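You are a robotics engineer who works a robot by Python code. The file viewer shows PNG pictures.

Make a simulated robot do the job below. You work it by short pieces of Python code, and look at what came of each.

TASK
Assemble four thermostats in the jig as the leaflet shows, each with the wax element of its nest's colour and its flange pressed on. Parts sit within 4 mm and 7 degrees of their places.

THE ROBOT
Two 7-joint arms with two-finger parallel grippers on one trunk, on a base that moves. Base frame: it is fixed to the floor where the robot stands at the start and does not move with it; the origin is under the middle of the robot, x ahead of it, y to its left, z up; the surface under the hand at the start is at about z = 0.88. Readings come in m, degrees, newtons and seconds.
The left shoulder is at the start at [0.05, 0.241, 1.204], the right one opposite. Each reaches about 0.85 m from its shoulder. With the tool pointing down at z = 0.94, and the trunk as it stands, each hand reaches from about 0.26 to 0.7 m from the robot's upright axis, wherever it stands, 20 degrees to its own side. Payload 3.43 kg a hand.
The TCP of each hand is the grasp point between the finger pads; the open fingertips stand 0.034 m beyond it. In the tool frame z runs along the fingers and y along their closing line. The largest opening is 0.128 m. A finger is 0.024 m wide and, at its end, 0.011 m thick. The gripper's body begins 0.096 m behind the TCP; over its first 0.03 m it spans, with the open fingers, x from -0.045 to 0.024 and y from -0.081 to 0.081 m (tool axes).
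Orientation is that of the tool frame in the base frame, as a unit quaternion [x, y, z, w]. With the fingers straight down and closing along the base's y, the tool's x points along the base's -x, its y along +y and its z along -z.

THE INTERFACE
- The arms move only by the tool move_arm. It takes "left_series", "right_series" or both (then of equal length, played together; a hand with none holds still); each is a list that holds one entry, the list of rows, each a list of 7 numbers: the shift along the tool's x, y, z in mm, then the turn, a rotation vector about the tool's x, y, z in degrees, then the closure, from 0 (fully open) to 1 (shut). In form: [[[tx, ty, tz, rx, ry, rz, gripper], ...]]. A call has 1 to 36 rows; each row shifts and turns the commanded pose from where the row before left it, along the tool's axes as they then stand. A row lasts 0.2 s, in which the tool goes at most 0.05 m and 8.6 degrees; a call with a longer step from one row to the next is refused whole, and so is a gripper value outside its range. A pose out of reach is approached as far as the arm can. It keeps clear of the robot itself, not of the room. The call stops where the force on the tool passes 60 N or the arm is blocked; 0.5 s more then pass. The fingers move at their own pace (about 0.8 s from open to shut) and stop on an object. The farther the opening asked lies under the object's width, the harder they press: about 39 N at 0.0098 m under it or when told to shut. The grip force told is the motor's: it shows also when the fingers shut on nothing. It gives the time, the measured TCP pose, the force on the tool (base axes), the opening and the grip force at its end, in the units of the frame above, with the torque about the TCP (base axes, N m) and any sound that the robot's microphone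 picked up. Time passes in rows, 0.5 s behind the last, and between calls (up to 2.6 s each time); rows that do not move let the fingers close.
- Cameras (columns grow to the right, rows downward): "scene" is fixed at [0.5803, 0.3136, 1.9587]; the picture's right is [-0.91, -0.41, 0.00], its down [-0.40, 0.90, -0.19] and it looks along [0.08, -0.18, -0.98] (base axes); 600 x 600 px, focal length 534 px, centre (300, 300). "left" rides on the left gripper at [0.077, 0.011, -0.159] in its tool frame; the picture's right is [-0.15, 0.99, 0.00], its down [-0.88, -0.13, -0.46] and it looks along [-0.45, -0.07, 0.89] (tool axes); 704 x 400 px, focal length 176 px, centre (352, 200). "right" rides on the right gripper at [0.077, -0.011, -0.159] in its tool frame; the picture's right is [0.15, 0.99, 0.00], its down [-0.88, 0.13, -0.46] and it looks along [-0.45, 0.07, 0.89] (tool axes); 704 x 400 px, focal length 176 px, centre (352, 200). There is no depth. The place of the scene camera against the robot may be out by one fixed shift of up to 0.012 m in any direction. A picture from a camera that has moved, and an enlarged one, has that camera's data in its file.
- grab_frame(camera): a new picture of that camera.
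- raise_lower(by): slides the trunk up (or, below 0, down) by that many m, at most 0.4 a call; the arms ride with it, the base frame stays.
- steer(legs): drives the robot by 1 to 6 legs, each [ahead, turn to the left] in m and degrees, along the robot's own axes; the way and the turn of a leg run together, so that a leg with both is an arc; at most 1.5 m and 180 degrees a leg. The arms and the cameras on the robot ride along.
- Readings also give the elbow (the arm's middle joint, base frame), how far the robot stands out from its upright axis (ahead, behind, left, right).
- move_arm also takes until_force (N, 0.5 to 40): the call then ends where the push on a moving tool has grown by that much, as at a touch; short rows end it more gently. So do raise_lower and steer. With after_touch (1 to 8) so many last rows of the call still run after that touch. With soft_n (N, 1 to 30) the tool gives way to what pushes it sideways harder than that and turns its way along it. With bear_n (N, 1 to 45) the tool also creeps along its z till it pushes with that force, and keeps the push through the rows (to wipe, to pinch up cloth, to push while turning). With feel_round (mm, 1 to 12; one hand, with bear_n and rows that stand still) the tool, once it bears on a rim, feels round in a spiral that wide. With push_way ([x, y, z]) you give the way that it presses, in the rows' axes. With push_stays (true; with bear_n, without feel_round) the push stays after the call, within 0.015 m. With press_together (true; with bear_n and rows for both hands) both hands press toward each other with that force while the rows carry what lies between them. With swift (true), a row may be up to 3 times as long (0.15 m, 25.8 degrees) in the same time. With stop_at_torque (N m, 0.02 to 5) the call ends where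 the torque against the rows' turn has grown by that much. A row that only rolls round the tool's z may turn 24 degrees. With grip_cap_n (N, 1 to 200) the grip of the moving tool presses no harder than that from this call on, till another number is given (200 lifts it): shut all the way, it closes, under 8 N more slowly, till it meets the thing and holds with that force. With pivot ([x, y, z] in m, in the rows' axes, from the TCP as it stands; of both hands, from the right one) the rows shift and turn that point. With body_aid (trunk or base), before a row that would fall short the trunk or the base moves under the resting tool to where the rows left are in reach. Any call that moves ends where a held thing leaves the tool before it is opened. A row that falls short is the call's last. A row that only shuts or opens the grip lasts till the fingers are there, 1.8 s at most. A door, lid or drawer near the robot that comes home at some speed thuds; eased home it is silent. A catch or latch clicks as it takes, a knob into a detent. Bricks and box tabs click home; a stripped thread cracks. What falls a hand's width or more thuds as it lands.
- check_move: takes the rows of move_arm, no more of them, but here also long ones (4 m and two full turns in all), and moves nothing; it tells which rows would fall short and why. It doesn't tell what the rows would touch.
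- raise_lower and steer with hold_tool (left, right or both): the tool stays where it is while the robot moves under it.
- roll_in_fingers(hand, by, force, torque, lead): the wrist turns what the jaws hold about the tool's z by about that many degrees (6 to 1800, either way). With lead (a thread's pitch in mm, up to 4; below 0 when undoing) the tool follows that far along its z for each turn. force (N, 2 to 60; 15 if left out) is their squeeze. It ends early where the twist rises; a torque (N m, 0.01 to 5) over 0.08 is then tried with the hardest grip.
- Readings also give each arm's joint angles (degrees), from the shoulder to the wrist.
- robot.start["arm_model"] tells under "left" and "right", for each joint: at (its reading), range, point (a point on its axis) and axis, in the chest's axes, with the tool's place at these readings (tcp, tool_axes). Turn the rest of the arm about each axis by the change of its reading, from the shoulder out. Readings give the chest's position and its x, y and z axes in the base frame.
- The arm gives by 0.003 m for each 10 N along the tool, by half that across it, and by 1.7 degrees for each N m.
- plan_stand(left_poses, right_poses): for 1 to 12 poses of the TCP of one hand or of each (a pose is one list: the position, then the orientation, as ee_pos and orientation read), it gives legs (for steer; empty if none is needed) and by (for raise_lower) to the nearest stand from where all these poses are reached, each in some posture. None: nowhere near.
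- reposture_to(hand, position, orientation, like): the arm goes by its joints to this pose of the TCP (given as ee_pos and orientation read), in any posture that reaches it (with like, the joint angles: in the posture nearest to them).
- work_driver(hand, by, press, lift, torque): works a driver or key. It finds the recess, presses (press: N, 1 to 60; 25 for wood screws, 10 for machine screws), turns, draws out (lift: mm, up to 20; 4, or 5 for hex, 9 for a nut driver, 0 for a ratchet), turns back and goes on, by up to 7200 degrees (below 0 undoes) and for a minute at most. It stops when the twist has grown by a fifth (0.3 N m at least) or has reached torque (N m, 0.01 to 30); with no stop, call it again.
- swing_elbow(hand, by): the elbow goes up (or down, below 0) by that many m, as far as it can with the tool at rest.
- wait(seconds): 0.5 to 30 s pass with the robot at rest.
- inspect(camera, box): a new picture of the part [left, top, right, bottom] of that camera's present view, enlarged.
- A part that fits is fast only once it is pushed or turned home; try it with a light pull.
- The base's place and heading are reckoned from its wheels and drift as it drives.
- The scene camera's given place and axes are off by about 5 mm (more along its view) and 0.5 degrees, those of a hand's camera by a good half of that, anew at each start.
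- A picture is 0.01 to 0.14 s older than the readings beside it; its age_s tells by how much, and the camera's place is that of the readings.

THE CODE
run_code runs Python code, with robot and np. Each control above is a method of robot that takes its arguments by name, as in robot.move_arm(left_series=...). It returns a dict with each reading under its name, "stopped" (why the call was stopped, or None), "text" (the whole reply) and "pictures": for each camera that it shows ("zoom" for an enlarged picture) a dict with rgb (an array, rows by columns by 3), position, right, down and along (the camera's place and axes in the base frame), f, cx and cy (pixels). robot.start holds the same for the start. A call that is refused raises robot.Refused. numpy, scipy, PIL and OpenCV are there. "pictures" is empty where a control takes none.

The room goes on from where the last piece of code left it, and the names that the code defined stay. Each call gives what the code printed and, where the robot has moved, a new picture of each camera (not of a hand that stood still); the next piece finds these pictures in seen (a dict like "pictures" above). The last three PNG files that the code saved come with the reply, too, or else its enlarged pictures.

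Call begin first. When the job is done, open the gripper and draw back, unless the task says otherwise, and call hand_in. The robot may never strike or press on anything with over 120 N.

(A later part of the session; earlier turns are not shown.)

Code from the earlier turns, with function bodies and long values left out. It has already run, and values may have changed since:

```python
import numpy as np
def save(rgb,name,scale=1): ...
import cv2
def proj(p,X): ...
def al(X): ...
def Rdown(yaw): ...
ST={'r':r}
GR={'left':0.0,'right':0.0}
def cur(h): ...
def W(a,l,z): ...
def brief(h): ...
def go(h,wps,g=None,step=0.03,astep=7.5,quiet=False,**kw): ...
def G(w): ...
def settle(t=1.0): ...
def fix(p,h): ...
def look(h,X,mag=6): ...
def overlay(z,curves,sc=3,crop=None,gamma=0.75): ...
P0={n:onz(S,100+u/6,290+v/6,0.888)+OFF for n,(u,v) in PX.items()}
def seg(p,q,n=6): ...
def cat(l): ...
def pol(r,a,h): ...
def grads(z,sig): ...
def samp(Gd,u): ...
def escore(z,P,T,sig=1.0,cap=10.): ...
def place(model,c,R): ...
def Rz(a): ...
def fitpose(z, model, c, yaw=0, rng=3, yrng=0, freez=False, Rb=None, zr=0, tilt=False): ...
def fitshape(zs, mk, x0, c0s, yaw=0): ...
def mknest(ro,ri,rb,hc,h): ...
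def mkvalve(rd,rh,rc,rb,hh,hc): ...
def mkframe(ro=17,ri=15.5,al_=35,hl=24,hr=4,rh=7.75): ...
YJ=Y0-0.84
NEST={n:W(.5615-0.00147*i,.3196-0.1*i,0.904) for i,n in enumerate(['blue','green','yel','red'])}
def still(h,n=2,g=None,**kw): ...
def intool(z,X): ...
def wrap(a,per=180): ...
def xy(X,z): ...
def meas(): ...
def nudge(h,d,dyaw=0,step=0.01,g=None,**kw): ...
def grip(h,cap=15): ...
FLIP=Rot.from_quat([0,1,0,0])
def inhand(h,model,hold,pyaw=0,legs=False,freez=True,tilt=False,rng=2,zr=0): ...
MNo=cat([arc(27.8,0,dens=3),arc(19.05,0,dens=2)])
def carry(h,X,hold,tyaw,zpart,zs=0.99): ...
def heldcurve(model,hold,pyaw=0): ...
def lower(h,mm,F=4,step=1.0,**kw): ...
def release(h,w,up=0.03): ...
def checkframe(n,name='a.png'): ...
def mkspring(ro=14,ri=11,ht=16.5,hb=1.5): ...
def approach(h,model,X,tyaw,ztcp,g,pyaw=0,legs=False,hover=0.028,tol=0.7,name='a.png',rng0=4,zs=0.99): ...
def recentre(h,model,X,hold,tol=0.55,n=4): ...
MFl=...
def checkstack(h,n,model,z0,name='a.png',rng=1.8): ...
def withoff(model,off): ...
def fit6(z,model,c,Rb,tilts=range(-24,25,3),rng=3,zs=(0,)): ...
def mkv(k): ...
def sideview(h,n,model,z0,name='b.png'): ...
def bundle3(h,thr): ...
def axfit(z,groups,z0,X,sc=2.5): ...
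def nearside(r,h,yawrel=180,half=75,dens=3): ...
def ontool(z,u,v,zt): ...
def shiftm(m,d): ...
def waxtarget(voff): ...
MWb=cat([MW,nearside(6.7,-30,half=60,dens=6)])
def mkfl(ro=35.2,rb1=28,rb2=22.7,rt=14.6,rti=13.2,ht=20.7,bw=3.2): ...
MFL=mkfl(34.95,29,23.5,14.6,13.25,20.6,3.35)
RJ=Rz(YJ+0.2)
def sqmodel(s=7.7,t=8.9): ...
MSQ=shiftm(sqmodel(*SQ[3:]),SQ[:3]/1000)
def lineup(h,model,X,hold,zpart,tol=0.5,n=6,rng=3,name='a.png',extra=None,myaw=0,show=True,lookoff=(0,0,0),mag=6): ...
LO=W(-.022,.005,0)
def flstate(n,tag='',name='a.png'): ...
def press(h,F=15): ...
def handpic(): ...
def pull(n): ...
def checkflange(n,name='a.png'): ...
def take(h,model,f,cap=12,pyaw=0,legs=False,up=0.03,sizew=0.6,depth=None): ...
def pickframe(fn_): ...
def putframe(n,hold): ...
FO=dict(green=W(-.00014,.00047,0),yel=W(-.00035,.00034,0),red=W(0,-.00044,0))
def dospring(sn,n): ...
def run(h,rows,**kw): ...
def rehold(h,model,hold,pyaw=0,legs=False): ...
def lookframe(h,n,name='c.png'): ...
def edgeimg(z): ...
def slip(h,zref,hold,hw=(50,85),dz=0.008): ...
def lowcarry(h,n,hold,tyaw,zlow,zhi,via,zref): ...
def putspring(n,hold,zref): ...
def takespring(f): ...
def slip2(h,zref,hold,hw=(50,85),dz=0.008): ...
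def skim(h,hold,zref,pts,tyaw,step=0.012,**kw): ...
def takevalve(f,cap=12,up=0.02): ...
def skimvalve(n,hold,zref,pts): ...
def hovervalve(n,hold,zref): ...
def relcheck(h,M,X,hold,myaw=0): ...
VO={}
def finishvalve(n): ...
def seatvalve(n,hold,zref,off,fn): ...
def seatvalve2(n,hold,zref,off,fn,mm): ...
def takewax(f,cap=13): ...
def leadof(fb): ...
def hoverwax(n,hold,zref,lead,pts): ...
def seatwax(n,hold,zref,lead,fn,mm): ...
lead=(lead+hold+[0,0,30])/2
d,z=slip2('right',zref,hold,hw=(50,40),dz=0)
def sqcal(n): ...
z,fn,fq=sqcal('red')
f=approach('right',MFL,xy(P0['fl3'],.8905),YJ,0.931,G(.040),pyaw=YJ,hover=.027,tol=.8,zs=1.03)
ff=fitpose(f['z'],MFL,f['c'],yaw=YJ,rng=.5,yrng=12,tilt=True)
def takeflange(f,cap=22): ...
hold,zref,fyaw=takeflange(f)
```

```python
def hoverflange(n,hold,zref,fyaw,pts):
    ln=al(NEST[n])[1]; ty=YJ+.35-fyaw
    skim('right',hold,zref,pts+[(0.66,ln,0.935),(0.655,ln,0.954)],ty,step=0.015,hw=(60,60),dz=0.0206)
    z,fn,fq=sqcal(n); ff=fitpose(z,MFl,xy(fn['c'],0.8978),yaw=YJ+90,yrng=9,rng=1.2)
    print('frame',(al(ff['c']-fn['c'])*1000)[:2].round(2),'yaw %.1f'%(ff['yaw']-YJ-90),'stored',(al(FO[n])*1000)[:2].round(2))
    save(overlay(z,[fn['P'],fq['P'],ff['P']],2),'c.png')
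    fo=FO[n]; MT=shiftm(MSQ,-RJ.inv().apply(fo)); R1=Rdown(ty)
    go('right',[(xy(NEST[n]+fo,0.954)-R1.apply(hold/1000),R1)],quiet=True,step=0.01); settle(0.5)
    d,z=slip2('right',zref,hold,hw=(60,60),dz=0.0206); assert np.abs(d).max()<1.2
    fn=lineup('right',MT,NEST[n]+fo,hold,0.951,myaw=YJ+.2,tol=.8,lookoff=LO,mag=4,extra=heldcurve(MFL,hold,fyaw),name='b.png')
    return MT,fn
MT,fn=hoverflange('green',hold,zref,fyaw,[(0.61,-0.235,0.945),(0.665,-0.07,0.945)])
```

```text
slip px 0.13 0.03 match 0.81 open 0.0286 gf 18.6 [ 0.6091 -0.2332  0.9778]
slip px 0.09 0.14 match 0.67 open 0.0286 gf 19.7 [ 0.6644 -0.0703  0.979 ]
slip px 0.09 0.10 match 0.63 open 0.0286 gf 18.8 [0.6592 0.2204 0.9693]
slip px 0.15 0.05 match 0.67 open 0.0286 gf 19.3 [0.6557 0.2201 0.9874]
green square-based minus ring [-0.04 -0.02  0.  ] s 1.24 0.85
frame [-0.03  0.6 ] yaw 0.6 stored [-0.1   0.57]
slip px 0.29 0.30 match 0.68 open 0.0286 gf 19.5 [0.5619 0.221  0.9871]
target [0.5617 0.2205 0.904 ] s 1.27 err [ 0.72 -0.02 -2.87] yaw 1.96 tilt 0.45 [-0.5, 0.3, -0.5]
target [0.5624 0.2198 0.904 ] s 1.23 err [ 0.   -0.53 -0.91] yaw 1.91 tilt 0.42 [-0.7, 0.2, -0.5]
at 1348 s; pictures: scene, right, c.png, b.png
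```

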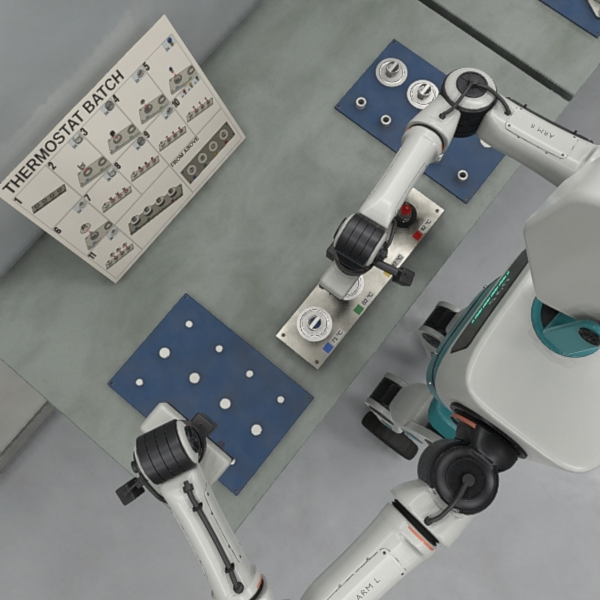

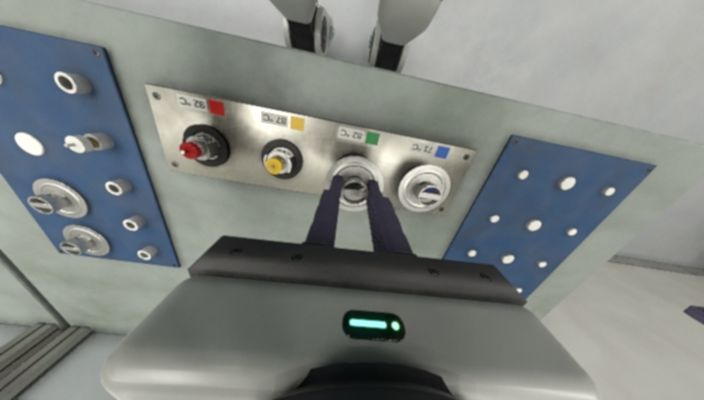

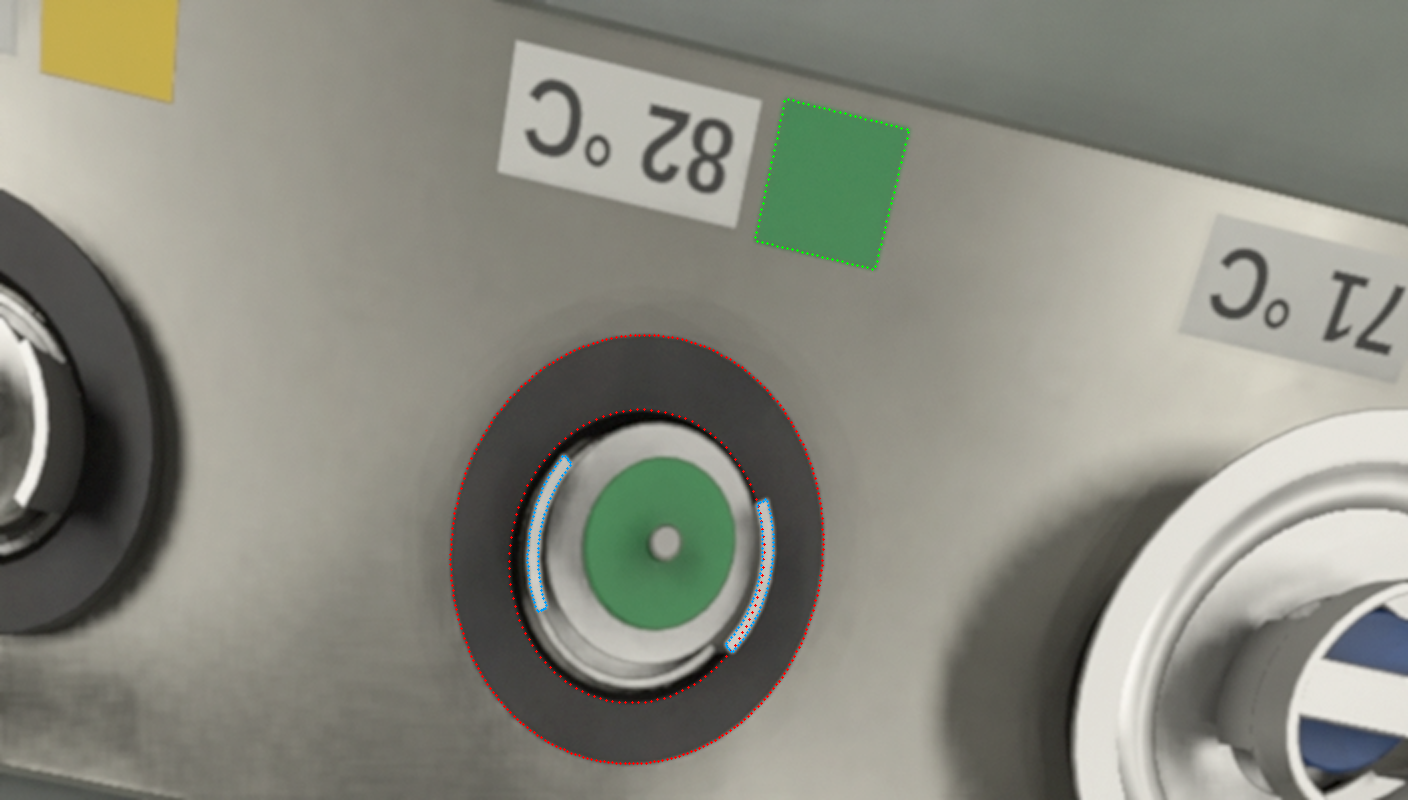

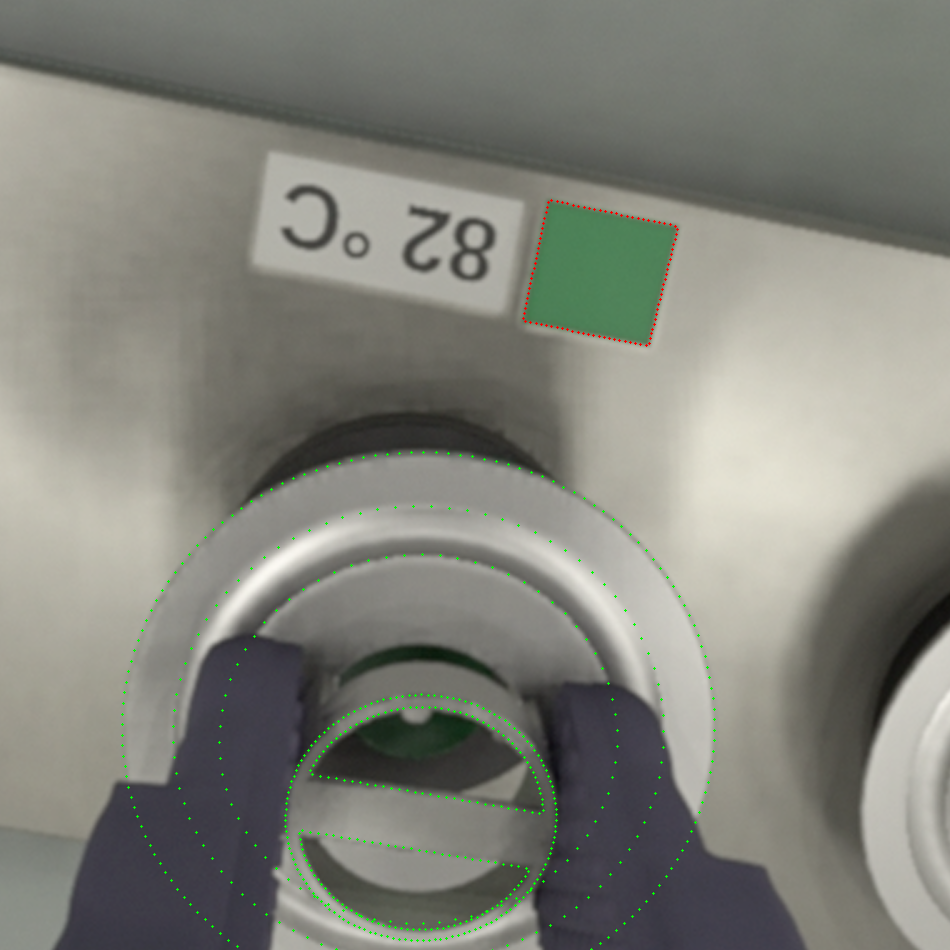

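```python
def midflange(n,MT,hold,zref,fyaw):
    zp=cur('right')[0][2]-hold[2]/1000
    r=lower('right',(zp-.9298)*1000,F=2.5)
    d,z=slip2('right',zref,hold,hw=(60,60),dz=0.0206); assert np.abs(d).max()<1.5
    assert cur('right')[0][2]-hold[2]/1000<.9325
    fn=lineup('right',MT,NEST[n]+FO[n],hold,0.9295,myaw=YJ+.2,tol=.4,n=9,lookoff=LO,mag=4,extra=heldcurve(MFL,hold,fyaw),name='b.png')
    return fn
fn=midflange('green',MT,hold,zref,fyaw)
```

```text
right: al=[0.5621 0.2212 0.964 ] yaw=1.82 tilt=0.47 F=[0.4, 0.4, -0.6] T=[-0.01, -0.02, 0.0] open=0.0286 gf=19.5 stop=None | right joints allow a turn about the tool's z of: [260.0, -80.0]
  then [0.5621 0.2212 0.964 ] [-1.3, -0.2, 0.0]
slip px 0.20 0.02 match 0.66 open 0.0286 gf 18.9 [0.5621 0.2212 0.964 ]
target [0.5631 0.2195 0.904 ] s 1.25 err [-0.08 -0.41 -0.25] yaw 1.85 tilt 0.49 [0.5, -0.2, -0.3]
target [0.5632 0.2195 0.904 ] s 1.26 err [ 0.41 -0.17 -0.15] yaw 1.85 tilt 0.49 [0.6, 0.1, 0.0]
target [0.5631 0.2195 0.904 ] s 1.27 err [ 0.36 -0.14 -0.15] yaw 1.84 tilt 0.49 [-0.2, -0.8, -0.3]
at 1358 s; pictures: scene, right, b.png
```

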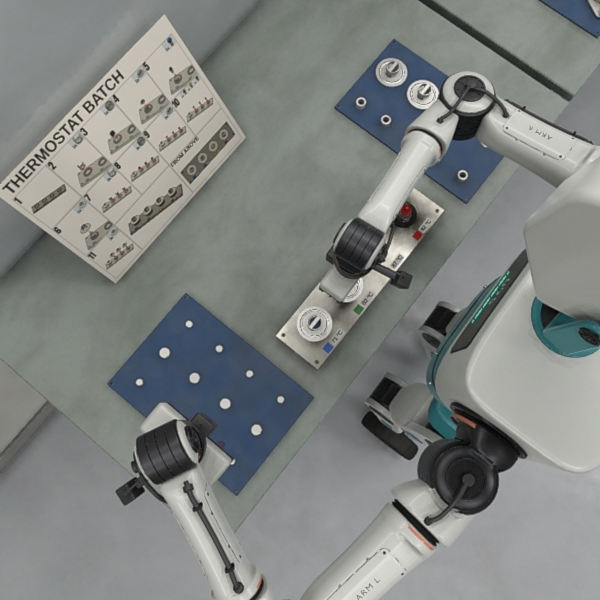

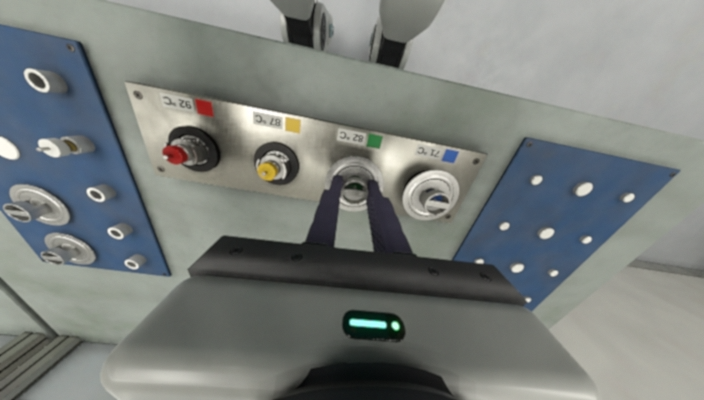

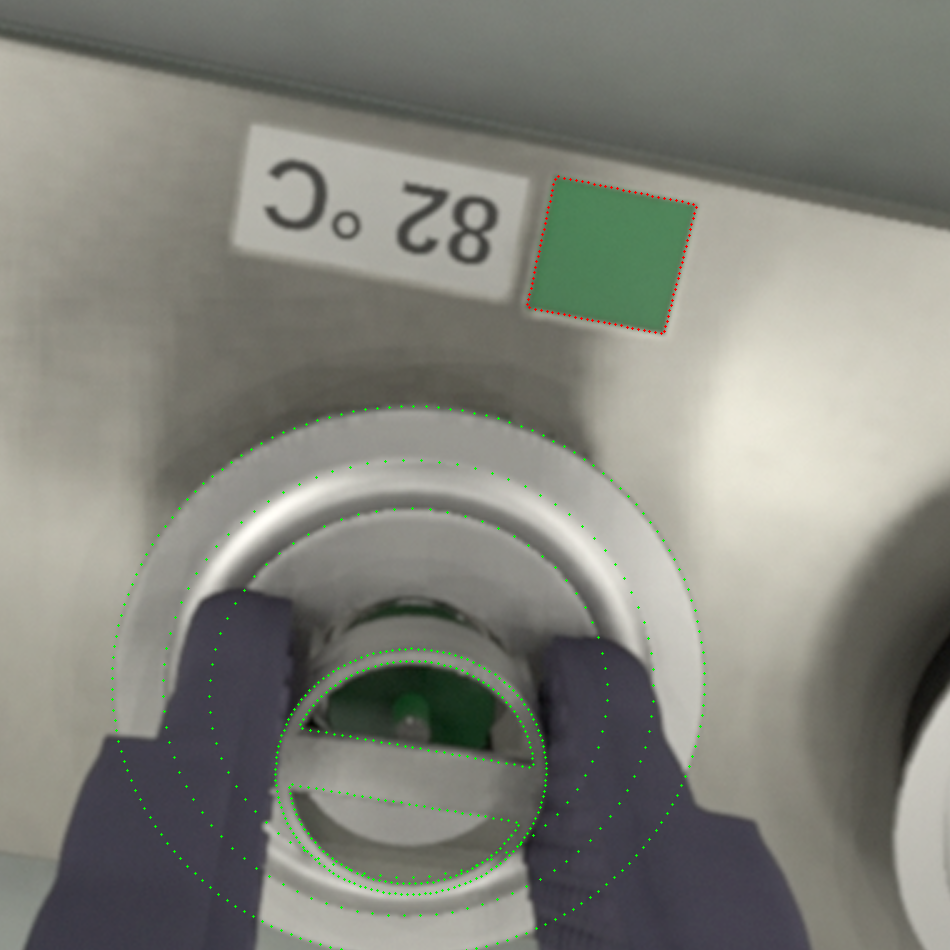

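```python
r=lower('right',10,F=3,step=.5)
flstate('green','touch')
```

```text
right: al=[0.5625 0.2202 0.9566] yaw=1.82 tilt=0.46 F=[-0.4, 0.3, -0.5] T=[-0.02, -0.02, 0.0] open=0.0286 gf=19.0 stop=stopped in row 19 (right hand): the force on the tool changed by as much as was asked; the commanded pose now lies on the row's line, as far along as the tool got | right joints allow a turn about the tool's z of: [260.0, -80.0] / stopped in row 19 (right hand): the force on the tool changed by as much as was asked; the commanded pose now lies on the row's line, as far along as the tool got
  then [0.5626 0.2203 0.9566] [0.2, 0.8, -0.3]
in hand [-0.07 -0.69 33.9 ] yaw -0.0 tilt [-0.4  0.2] s 0.73
touch TCP z 0.9566 flange z 0.9219 off nest [0.   0.36]
at 1363 s; pictures: scene, right, a.png
```

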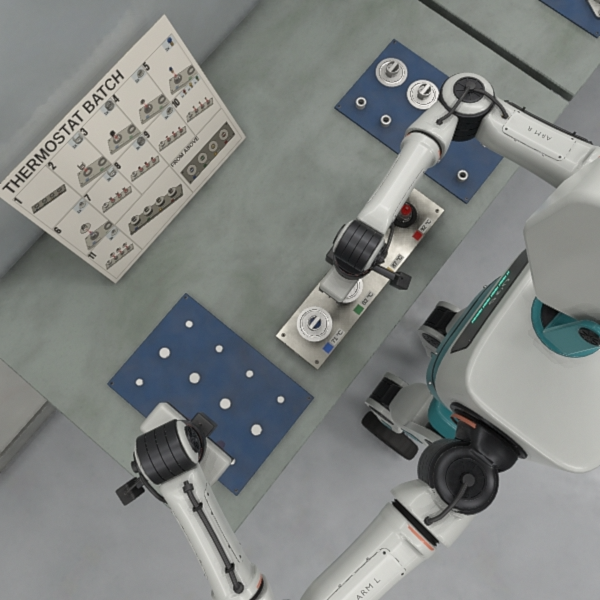

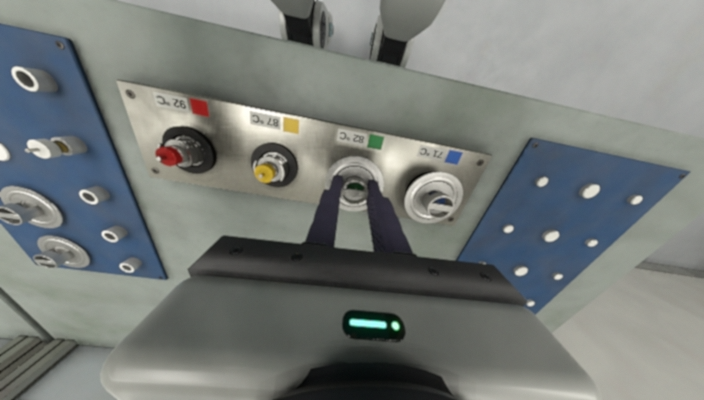

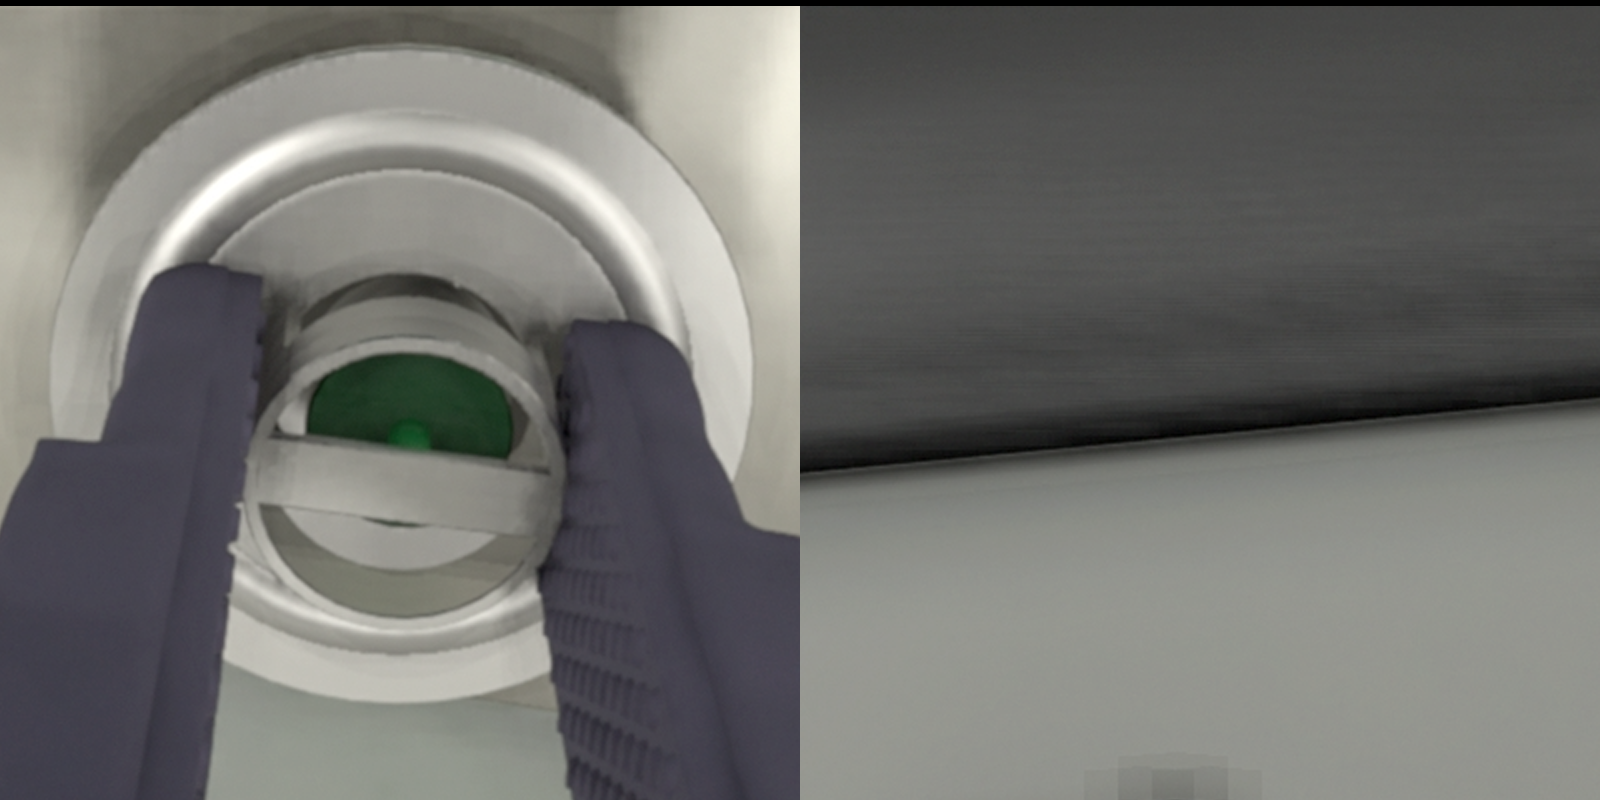

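```python
print(ST['r']['text'][-400:])
press('right',15)
fh=inhand('right',MFL,hold,fyaw,True,False,True)
save(np.hstack([overlay(fh['z'],[fh['P']],3,(fh['c']+[0,0,.015],130)),overlay(fh['z'],heldcurve(MFL,hold,fyaw)(fh['z']),3,(fh['c']+[0,0,.015],130))]),'a.png')
```

```text
]
right_opening: 0.0286
right_grasp_force: 19.0
right_joint angles: [82.7, 3.3, -85.2, 99.3, -96.1, 95.6, -85.9]
right_elbow: [0.5373, -0.2241, 1.1659]
trunk travel left (down, up): [-0.375, 0.026]
robot x, y, heading: [0.2479, 0.1007, -14.3]
stands out: [0.433, 0.28, 0.608, 0.299]
chest position: [0.2487, 0.0975, 1.2042]
chest axes: [[0.9683, -0.2498, 0.0], [0.2498, 0.9683, 0.0], [0.0, 0.0, 1.0]]
press right: al=[0.5623 0.2205 0.9566] yaw=1.93 tilt=0.00 F=[-1.2, -2.4, 13.1] T=[-0.05, 0.05, -0.01] open=0.0286 gf=19.4 stop=None | right joints allow a turn about the tool's z of: [260.0, -80.0] / heard: snap
  then [0.5623 0.2205 0.9566] [-1.0, -1.7, 12.5]
in hand [-0.08 -0.67 33.9 ] yaw -1.0 tilt [-0.5  0.1] s 0.71
at 1365 s; pictures: scene, a.png
```

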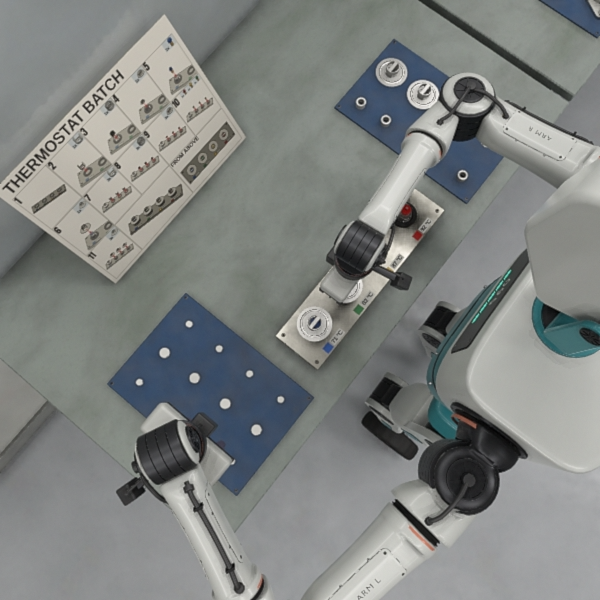

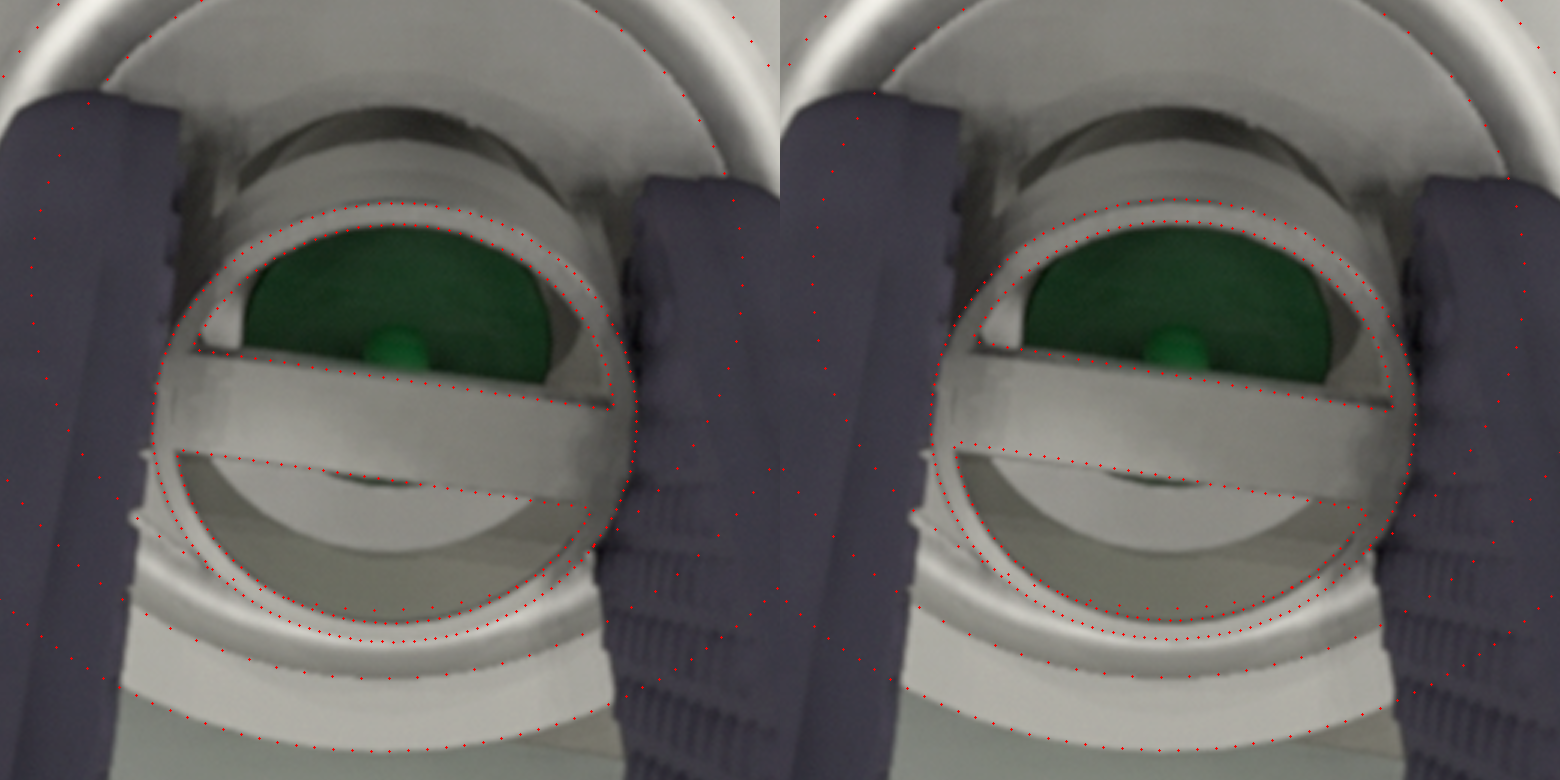

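```python
def meanF(h='right'):
    r=settle(0.8); return np.array(r.get(h+'_mean force',r[h+'_force']))
def up(mm,n=3,**kw):
    p,R=cur('right'); d=R.inv().apply([0,0,mm/n]); return run('right',[[float(d[0]),float(d[1]),float(d[2]),0,0,0,GR['right']]]*n,**kw)
def unload():
    for k in range(4):
        F=meanF(); print('F',F,'z',cur('right')[0][2])
        if F[2]<2.0: break
        up(0.27*(F[2]-1.0))
def tug(n,hold,mm=2.0):
    X=lambda z:z['toolp']+z['toolR'].apply(hold/1000)
    def state():
        zq=look('right',NEST[n]+LO,4); fq=fitpose(zq,MSQ,NEST[n],yaw=YJ+.2,rng=3,freez=True)
        z=look('right',cur('right')[0]+cur('right')[1].apply(hold/1000)); return z,zq,cur('right')[0][2]
    z0,q0,h0=state(); up(mm,4,until_force=4); F=meanF(); z1,q1,h1=state()
    def sh(za,zb,Xa,Xb,hw):
        A=cv2.getRectSubPix(edgeimg(za),hw,tuple(proj(za,Xa))); B=cv2.getRectSubPix(edgeimg(zb),(hw[0]+24,hw[1]+24),tuple(proj(zb,Xb)))
        m=cv2.matchTemplate(B,A,cv2.TM_CCOEFF_NORMED); i,j=np.unravel_index(m.argmax(),m.shape); return j-12,i-12,round(float(m.max()),2)
    print('TCP rose %.1f (cam %.1f) mm'%((h1-h0)*1000,(z1['toolp'][2]-z0['toolp'][2])*1000),'F',F,'wax pin shift px',sh(z0,z1,X(z0)+[0,0,.0105],X(z1)+[0,0,.0105],(36,12)))
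    save(np.vstack([np.hstack([overlay(k,[],3,(X(k)+[0,0,.012],110)) for k in (z0,z1)]),np.hstack([overlay(k,[],3,(X(k)+W(-.035,0,0),110)) for k in (q0,q1)])]),'a.png')
unload(); tug('green',hold)
```

```text
F [-1.36 -2.24 12.85] z 0.9566
F [-1.26  0.54  6.2 ] z 0.9567
F [ 0.29 -0.39  2.6 ] z 0.9567
F [ 0.1  -0.21  0.26] z 0.9567
TCP rose 0.0 (cam 0.1) mm F [ 0.03 -0.1  -0.8 ] wax pin shift px (np.int64(0), np.int64(0), 0.99)
at 1373 s; pictures: scene, a.png
```

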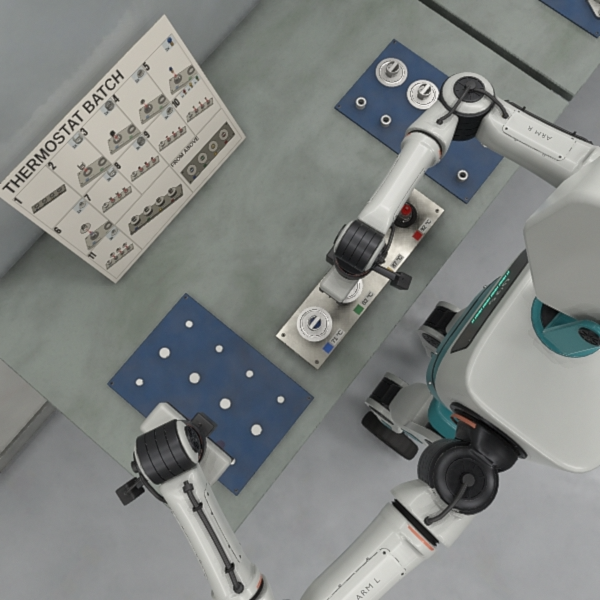

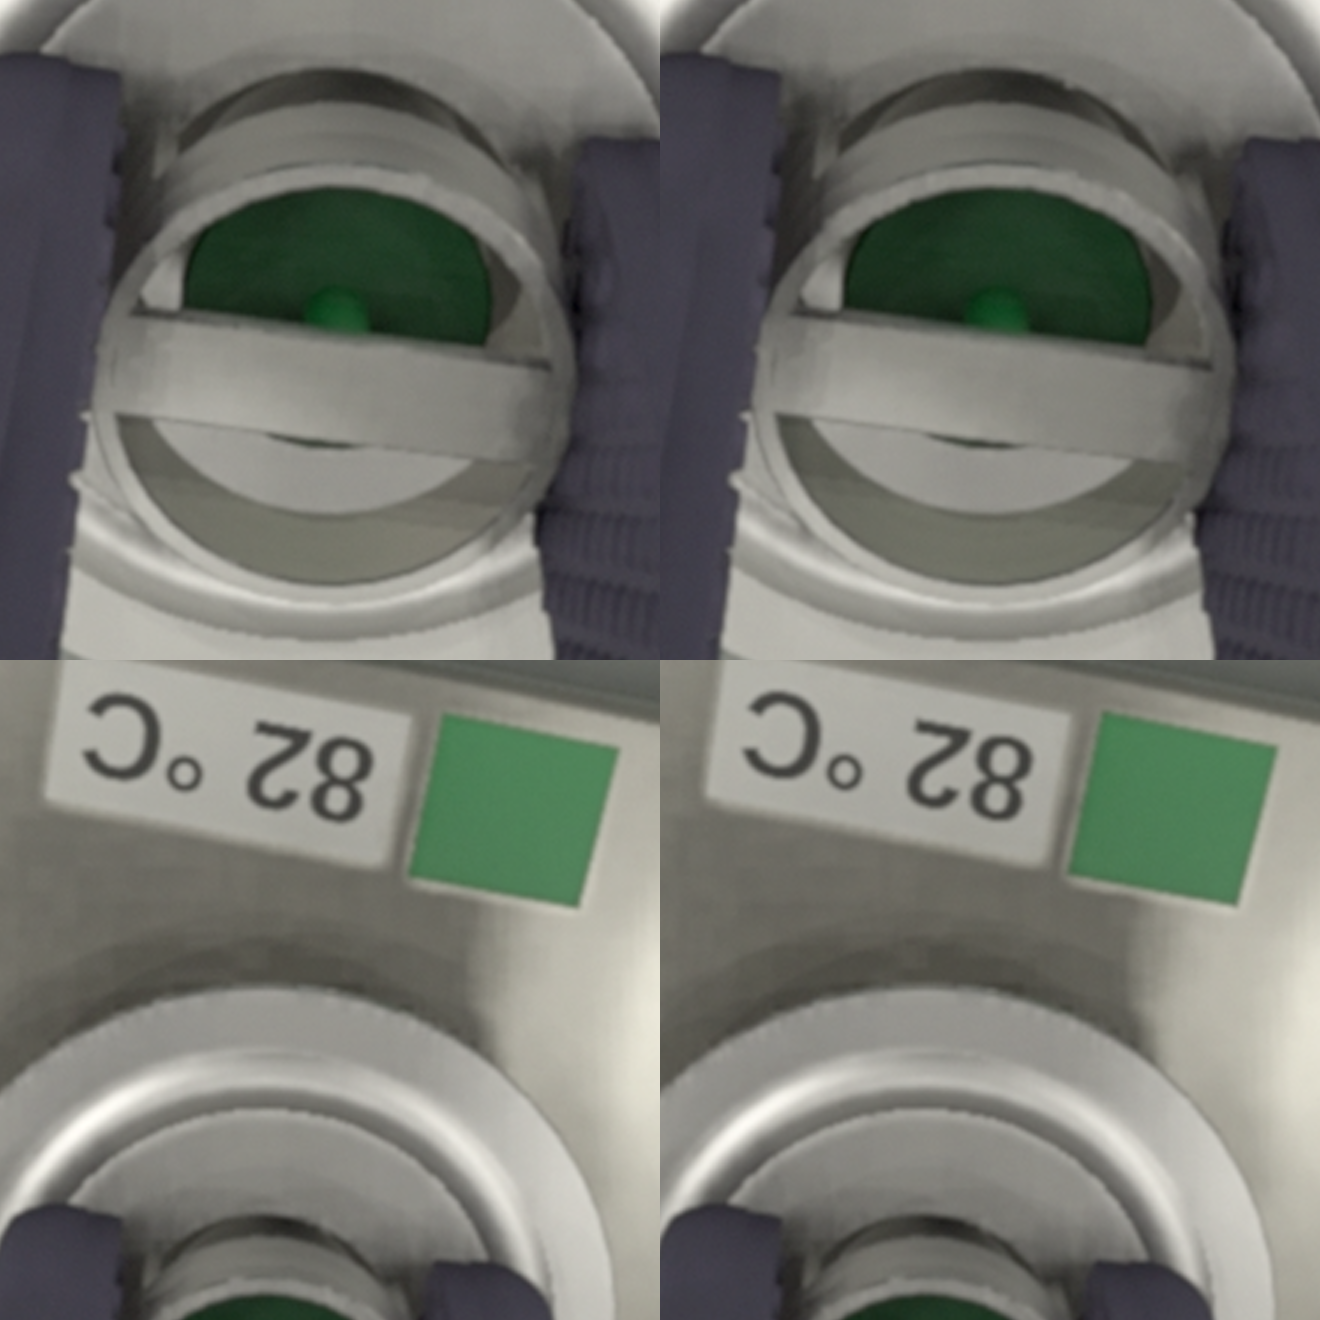

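```python
tug('green',hold,1.6)
```

```text
TCP rose 2.1 (cam 1.8) mm F [ 0.14 -0.12 -0.85] wax pin shift px (np.int64(0), np.int64(0), 0.99)
at 1375 s; pictures: scene, a.png
```

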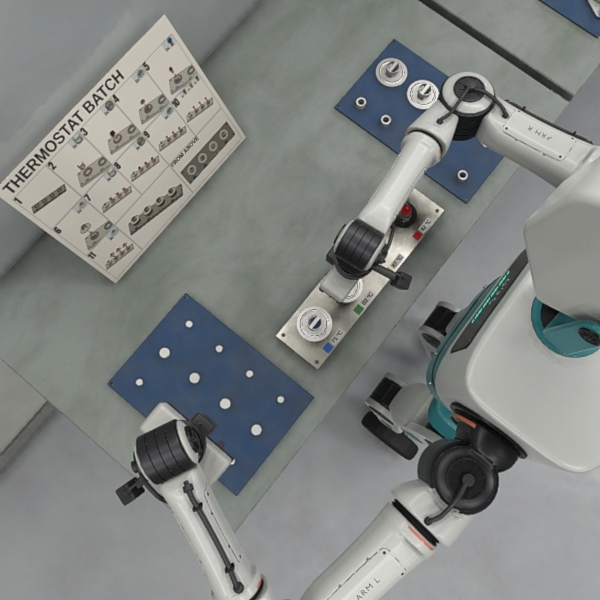

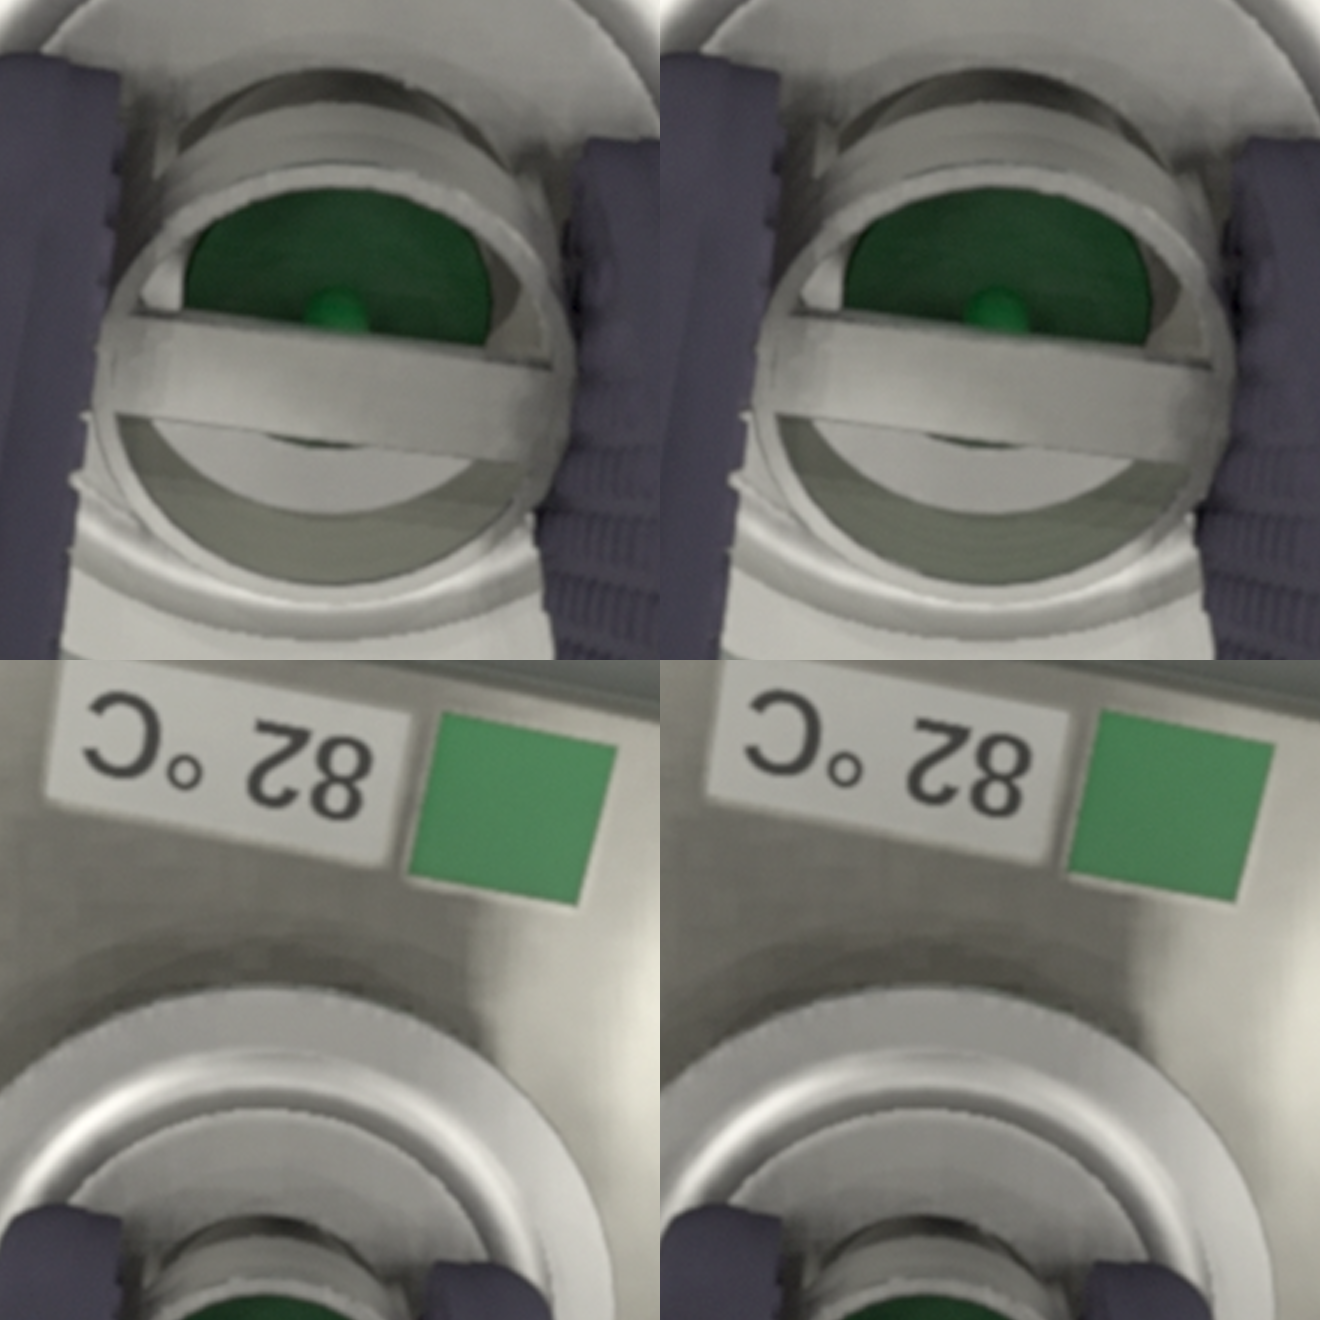

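```python
def finishflange(n):
    lower('right',6,F=3,step=.5)
    release('right',.044,up=.035)
    checkflange(n)
finishflange('green')
```

```text
right: al=[0.5621 0.2217 0.9558] yaw=1.80 tilt=0.11 F=[0.7, 0.1, 0.5] T=[-0.03, -0.05, 0.02] open=0.0286 gf=19.3 stop=stopped in row 8 (right hand): the force on the tool changed by as much as was asked; the commanded pose now lies on the row's line, as far along as the tool got | right joints allow a turn about the tool's z of: [260.0, -80.0] / stopped in row 8 (right hand): the force on the tool changed by as much as was asked; the commanded pose now lies on the row's line, as far along as the tool got
  then [0.5621 0.2217 0.9558] [-0.6, 0.2, -0.6]
right: al=[0.5621 0.2218 0.9558] yaw=1.80 tilt=0.11 F=[0.1, 0.8, 0.8] T=[-0.04, 0.04, 0.01] open=0.0436 gf=0.1 stop=None | right joints allow a turn about the tool's z of: [260.0, -80.0]
green flange off [0.01 0.69] yaw off 3.1 tilt [-0.4  0. ] z by size 0.9219
at 1381 s; pictures: scene, right, a.png
```

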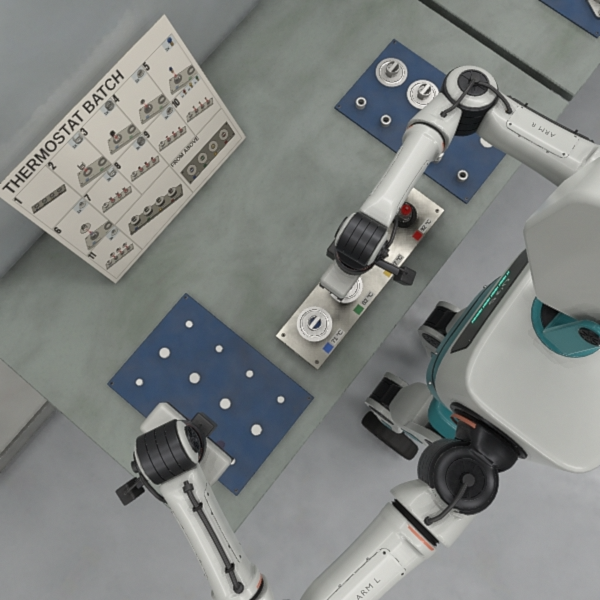

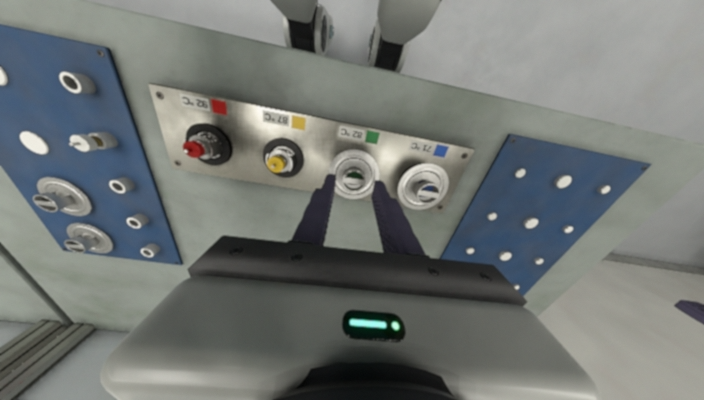

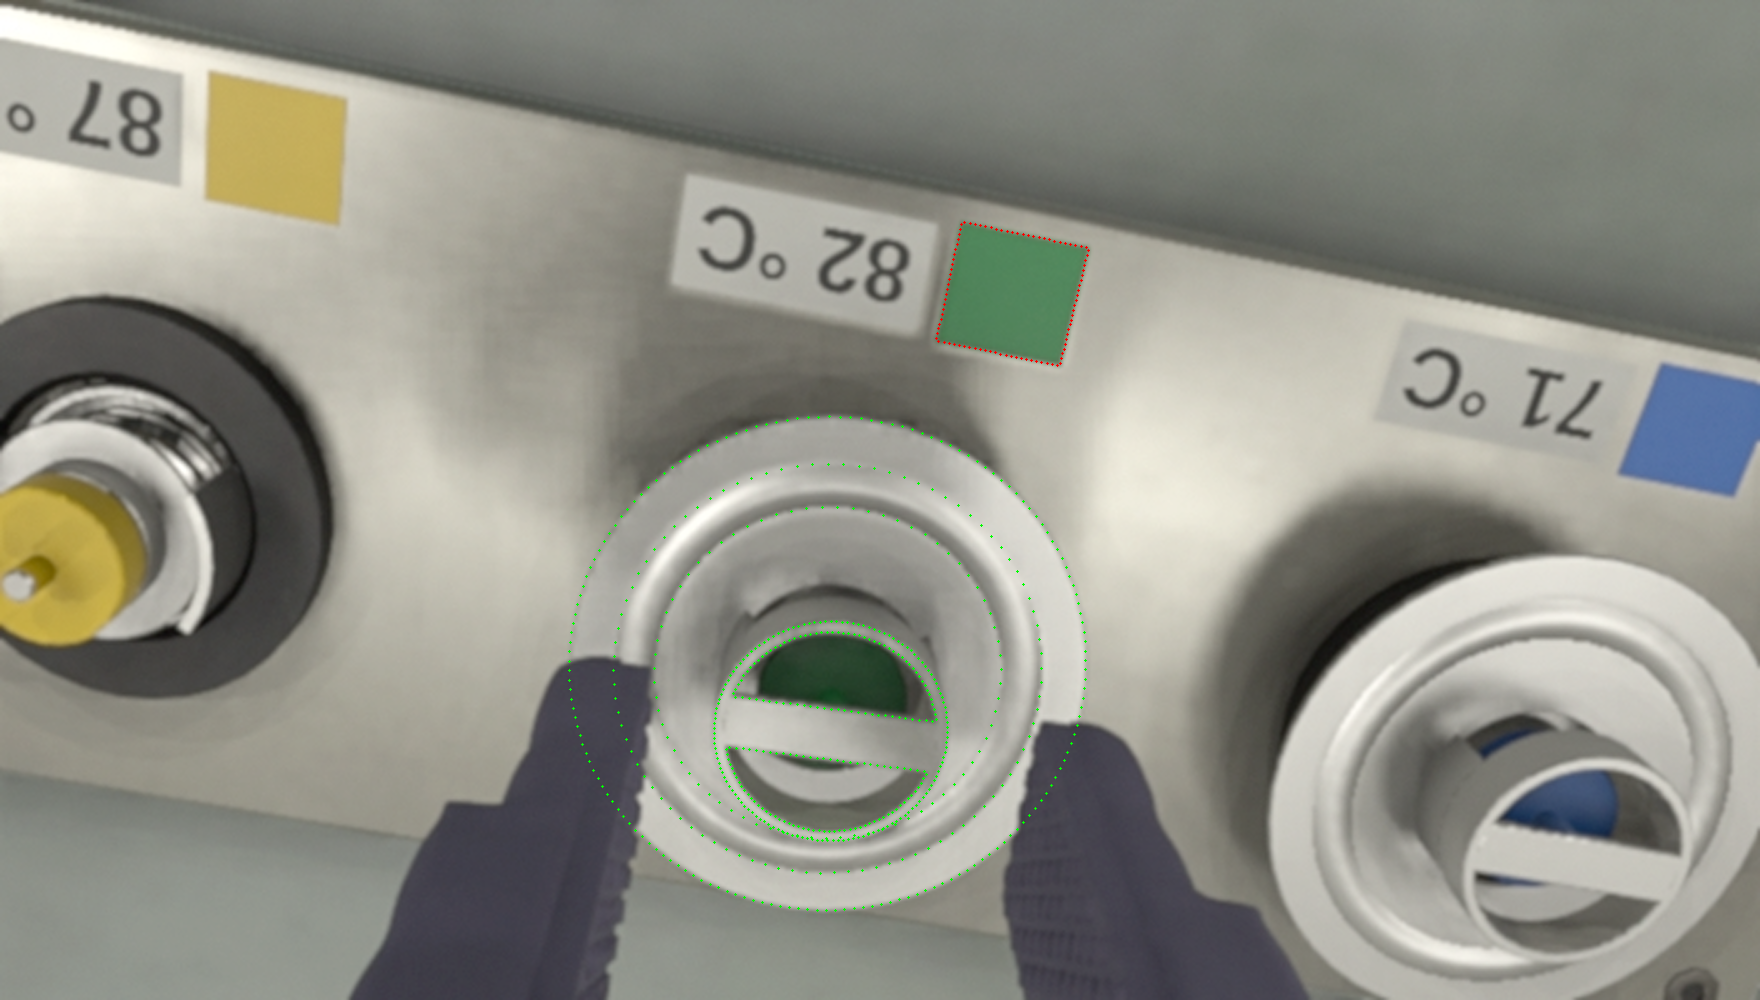

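```python
from scipy.ndimage import map_coordinates,gaussian_filter
def baryaw(z,c,R,name=None):
    # c: disc-top centre, R: frame with bar along y ; returns the angles of both bar edges against R
    g=gaussian_filter(z['rgb'].astype(float).mean(2),0.7); out=[]; pts=[]
    P=MFL[0]; rr=np.hypot(P[:,0],P[:,1]); B=P[(P[:,2]>.02)&(rr<.0125)]; w=np.abs(B[:,0]).mean()
    for sgn in (-1,1):
        ys=np.linspace(-.0105,.0105,29); xs=sgn*w+np.linspace(-.0012,.0012,49)
        Q=np.array([[c+R.apply([x,y,.0206]) for x in xs] for y in ys]); u=proj(z,Q.reshape(-1,3))
        I=map_coordinates(g,[u[:,1]-.5,u[:,0]-.5],order=1).reshape(len(ys),len(xs)); D=np.abs(np.gradient(I,axis=1)); D/=D.max(1,keepdims=True)+2
        best=max(((np.mean([np.interp(x0-np.tan(np.radians(a))*y,xs,D[i]) for i,y in enumerate(ys)]),a,x0) for a in np.arange(-5,5.01,.2) for x0 in sgn*w+np.arange(-.0005,.00051,.00005)))
        out.append((round(best[1],1),round(best[0],2),round(best[2]*1000,2))); pts.append(np.array([c+R.apply([best[2]-np.tan(np.radians(best[1]))*y,y,.0206]) for y in ys]))
    if name: save(overlay(z,pts,4,(c+[0,0,.02],100)),name)
    return out
def measbar(n,name=None):
    z=look('right',NEST[n]+[0,0,.03]); ff=fitpose(z,MFL,xy(NEST[n],0.9227),yaw=YJ,rng=3,yrng=6)
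    o=baryaw(z,ff['c'],Rz(YJ+.25),name); print(n,'model yaw %.1f'%(ff['yaw']-YJ-.25),'edges',o)
measbar('green','a.png'); measbar('blue','b.png')
print('tray flange, in-hand picture:',baryaw(zref,zref['toolp']+zref['toolR'].apply(hold/1000),zref['toolR']*FLIP,'c.png'))
```

```text
green model yaw 2.6 edges [(np.float64(3.2), np.float64(0.72), np.float64(-3.45)), (np.float64(1.6), np.float64(0.64), np.float64(3.3))]
blue model yaw 0.6 edges [(np.float64(0.0), np.float64(0.78), np.float64(-3.4)), (np.float64(0.8), np.float64(0.7), np.float64(3.25))]
tray flange, in-hand picture: [(np.float64(0.6), np.float64(0.61), np.float64(-3.85)), (np.float64(0.0), np.float64(0.39), np.float64(3.65))]
at 1381 s; pictures: a.png, b.png, c.png
```

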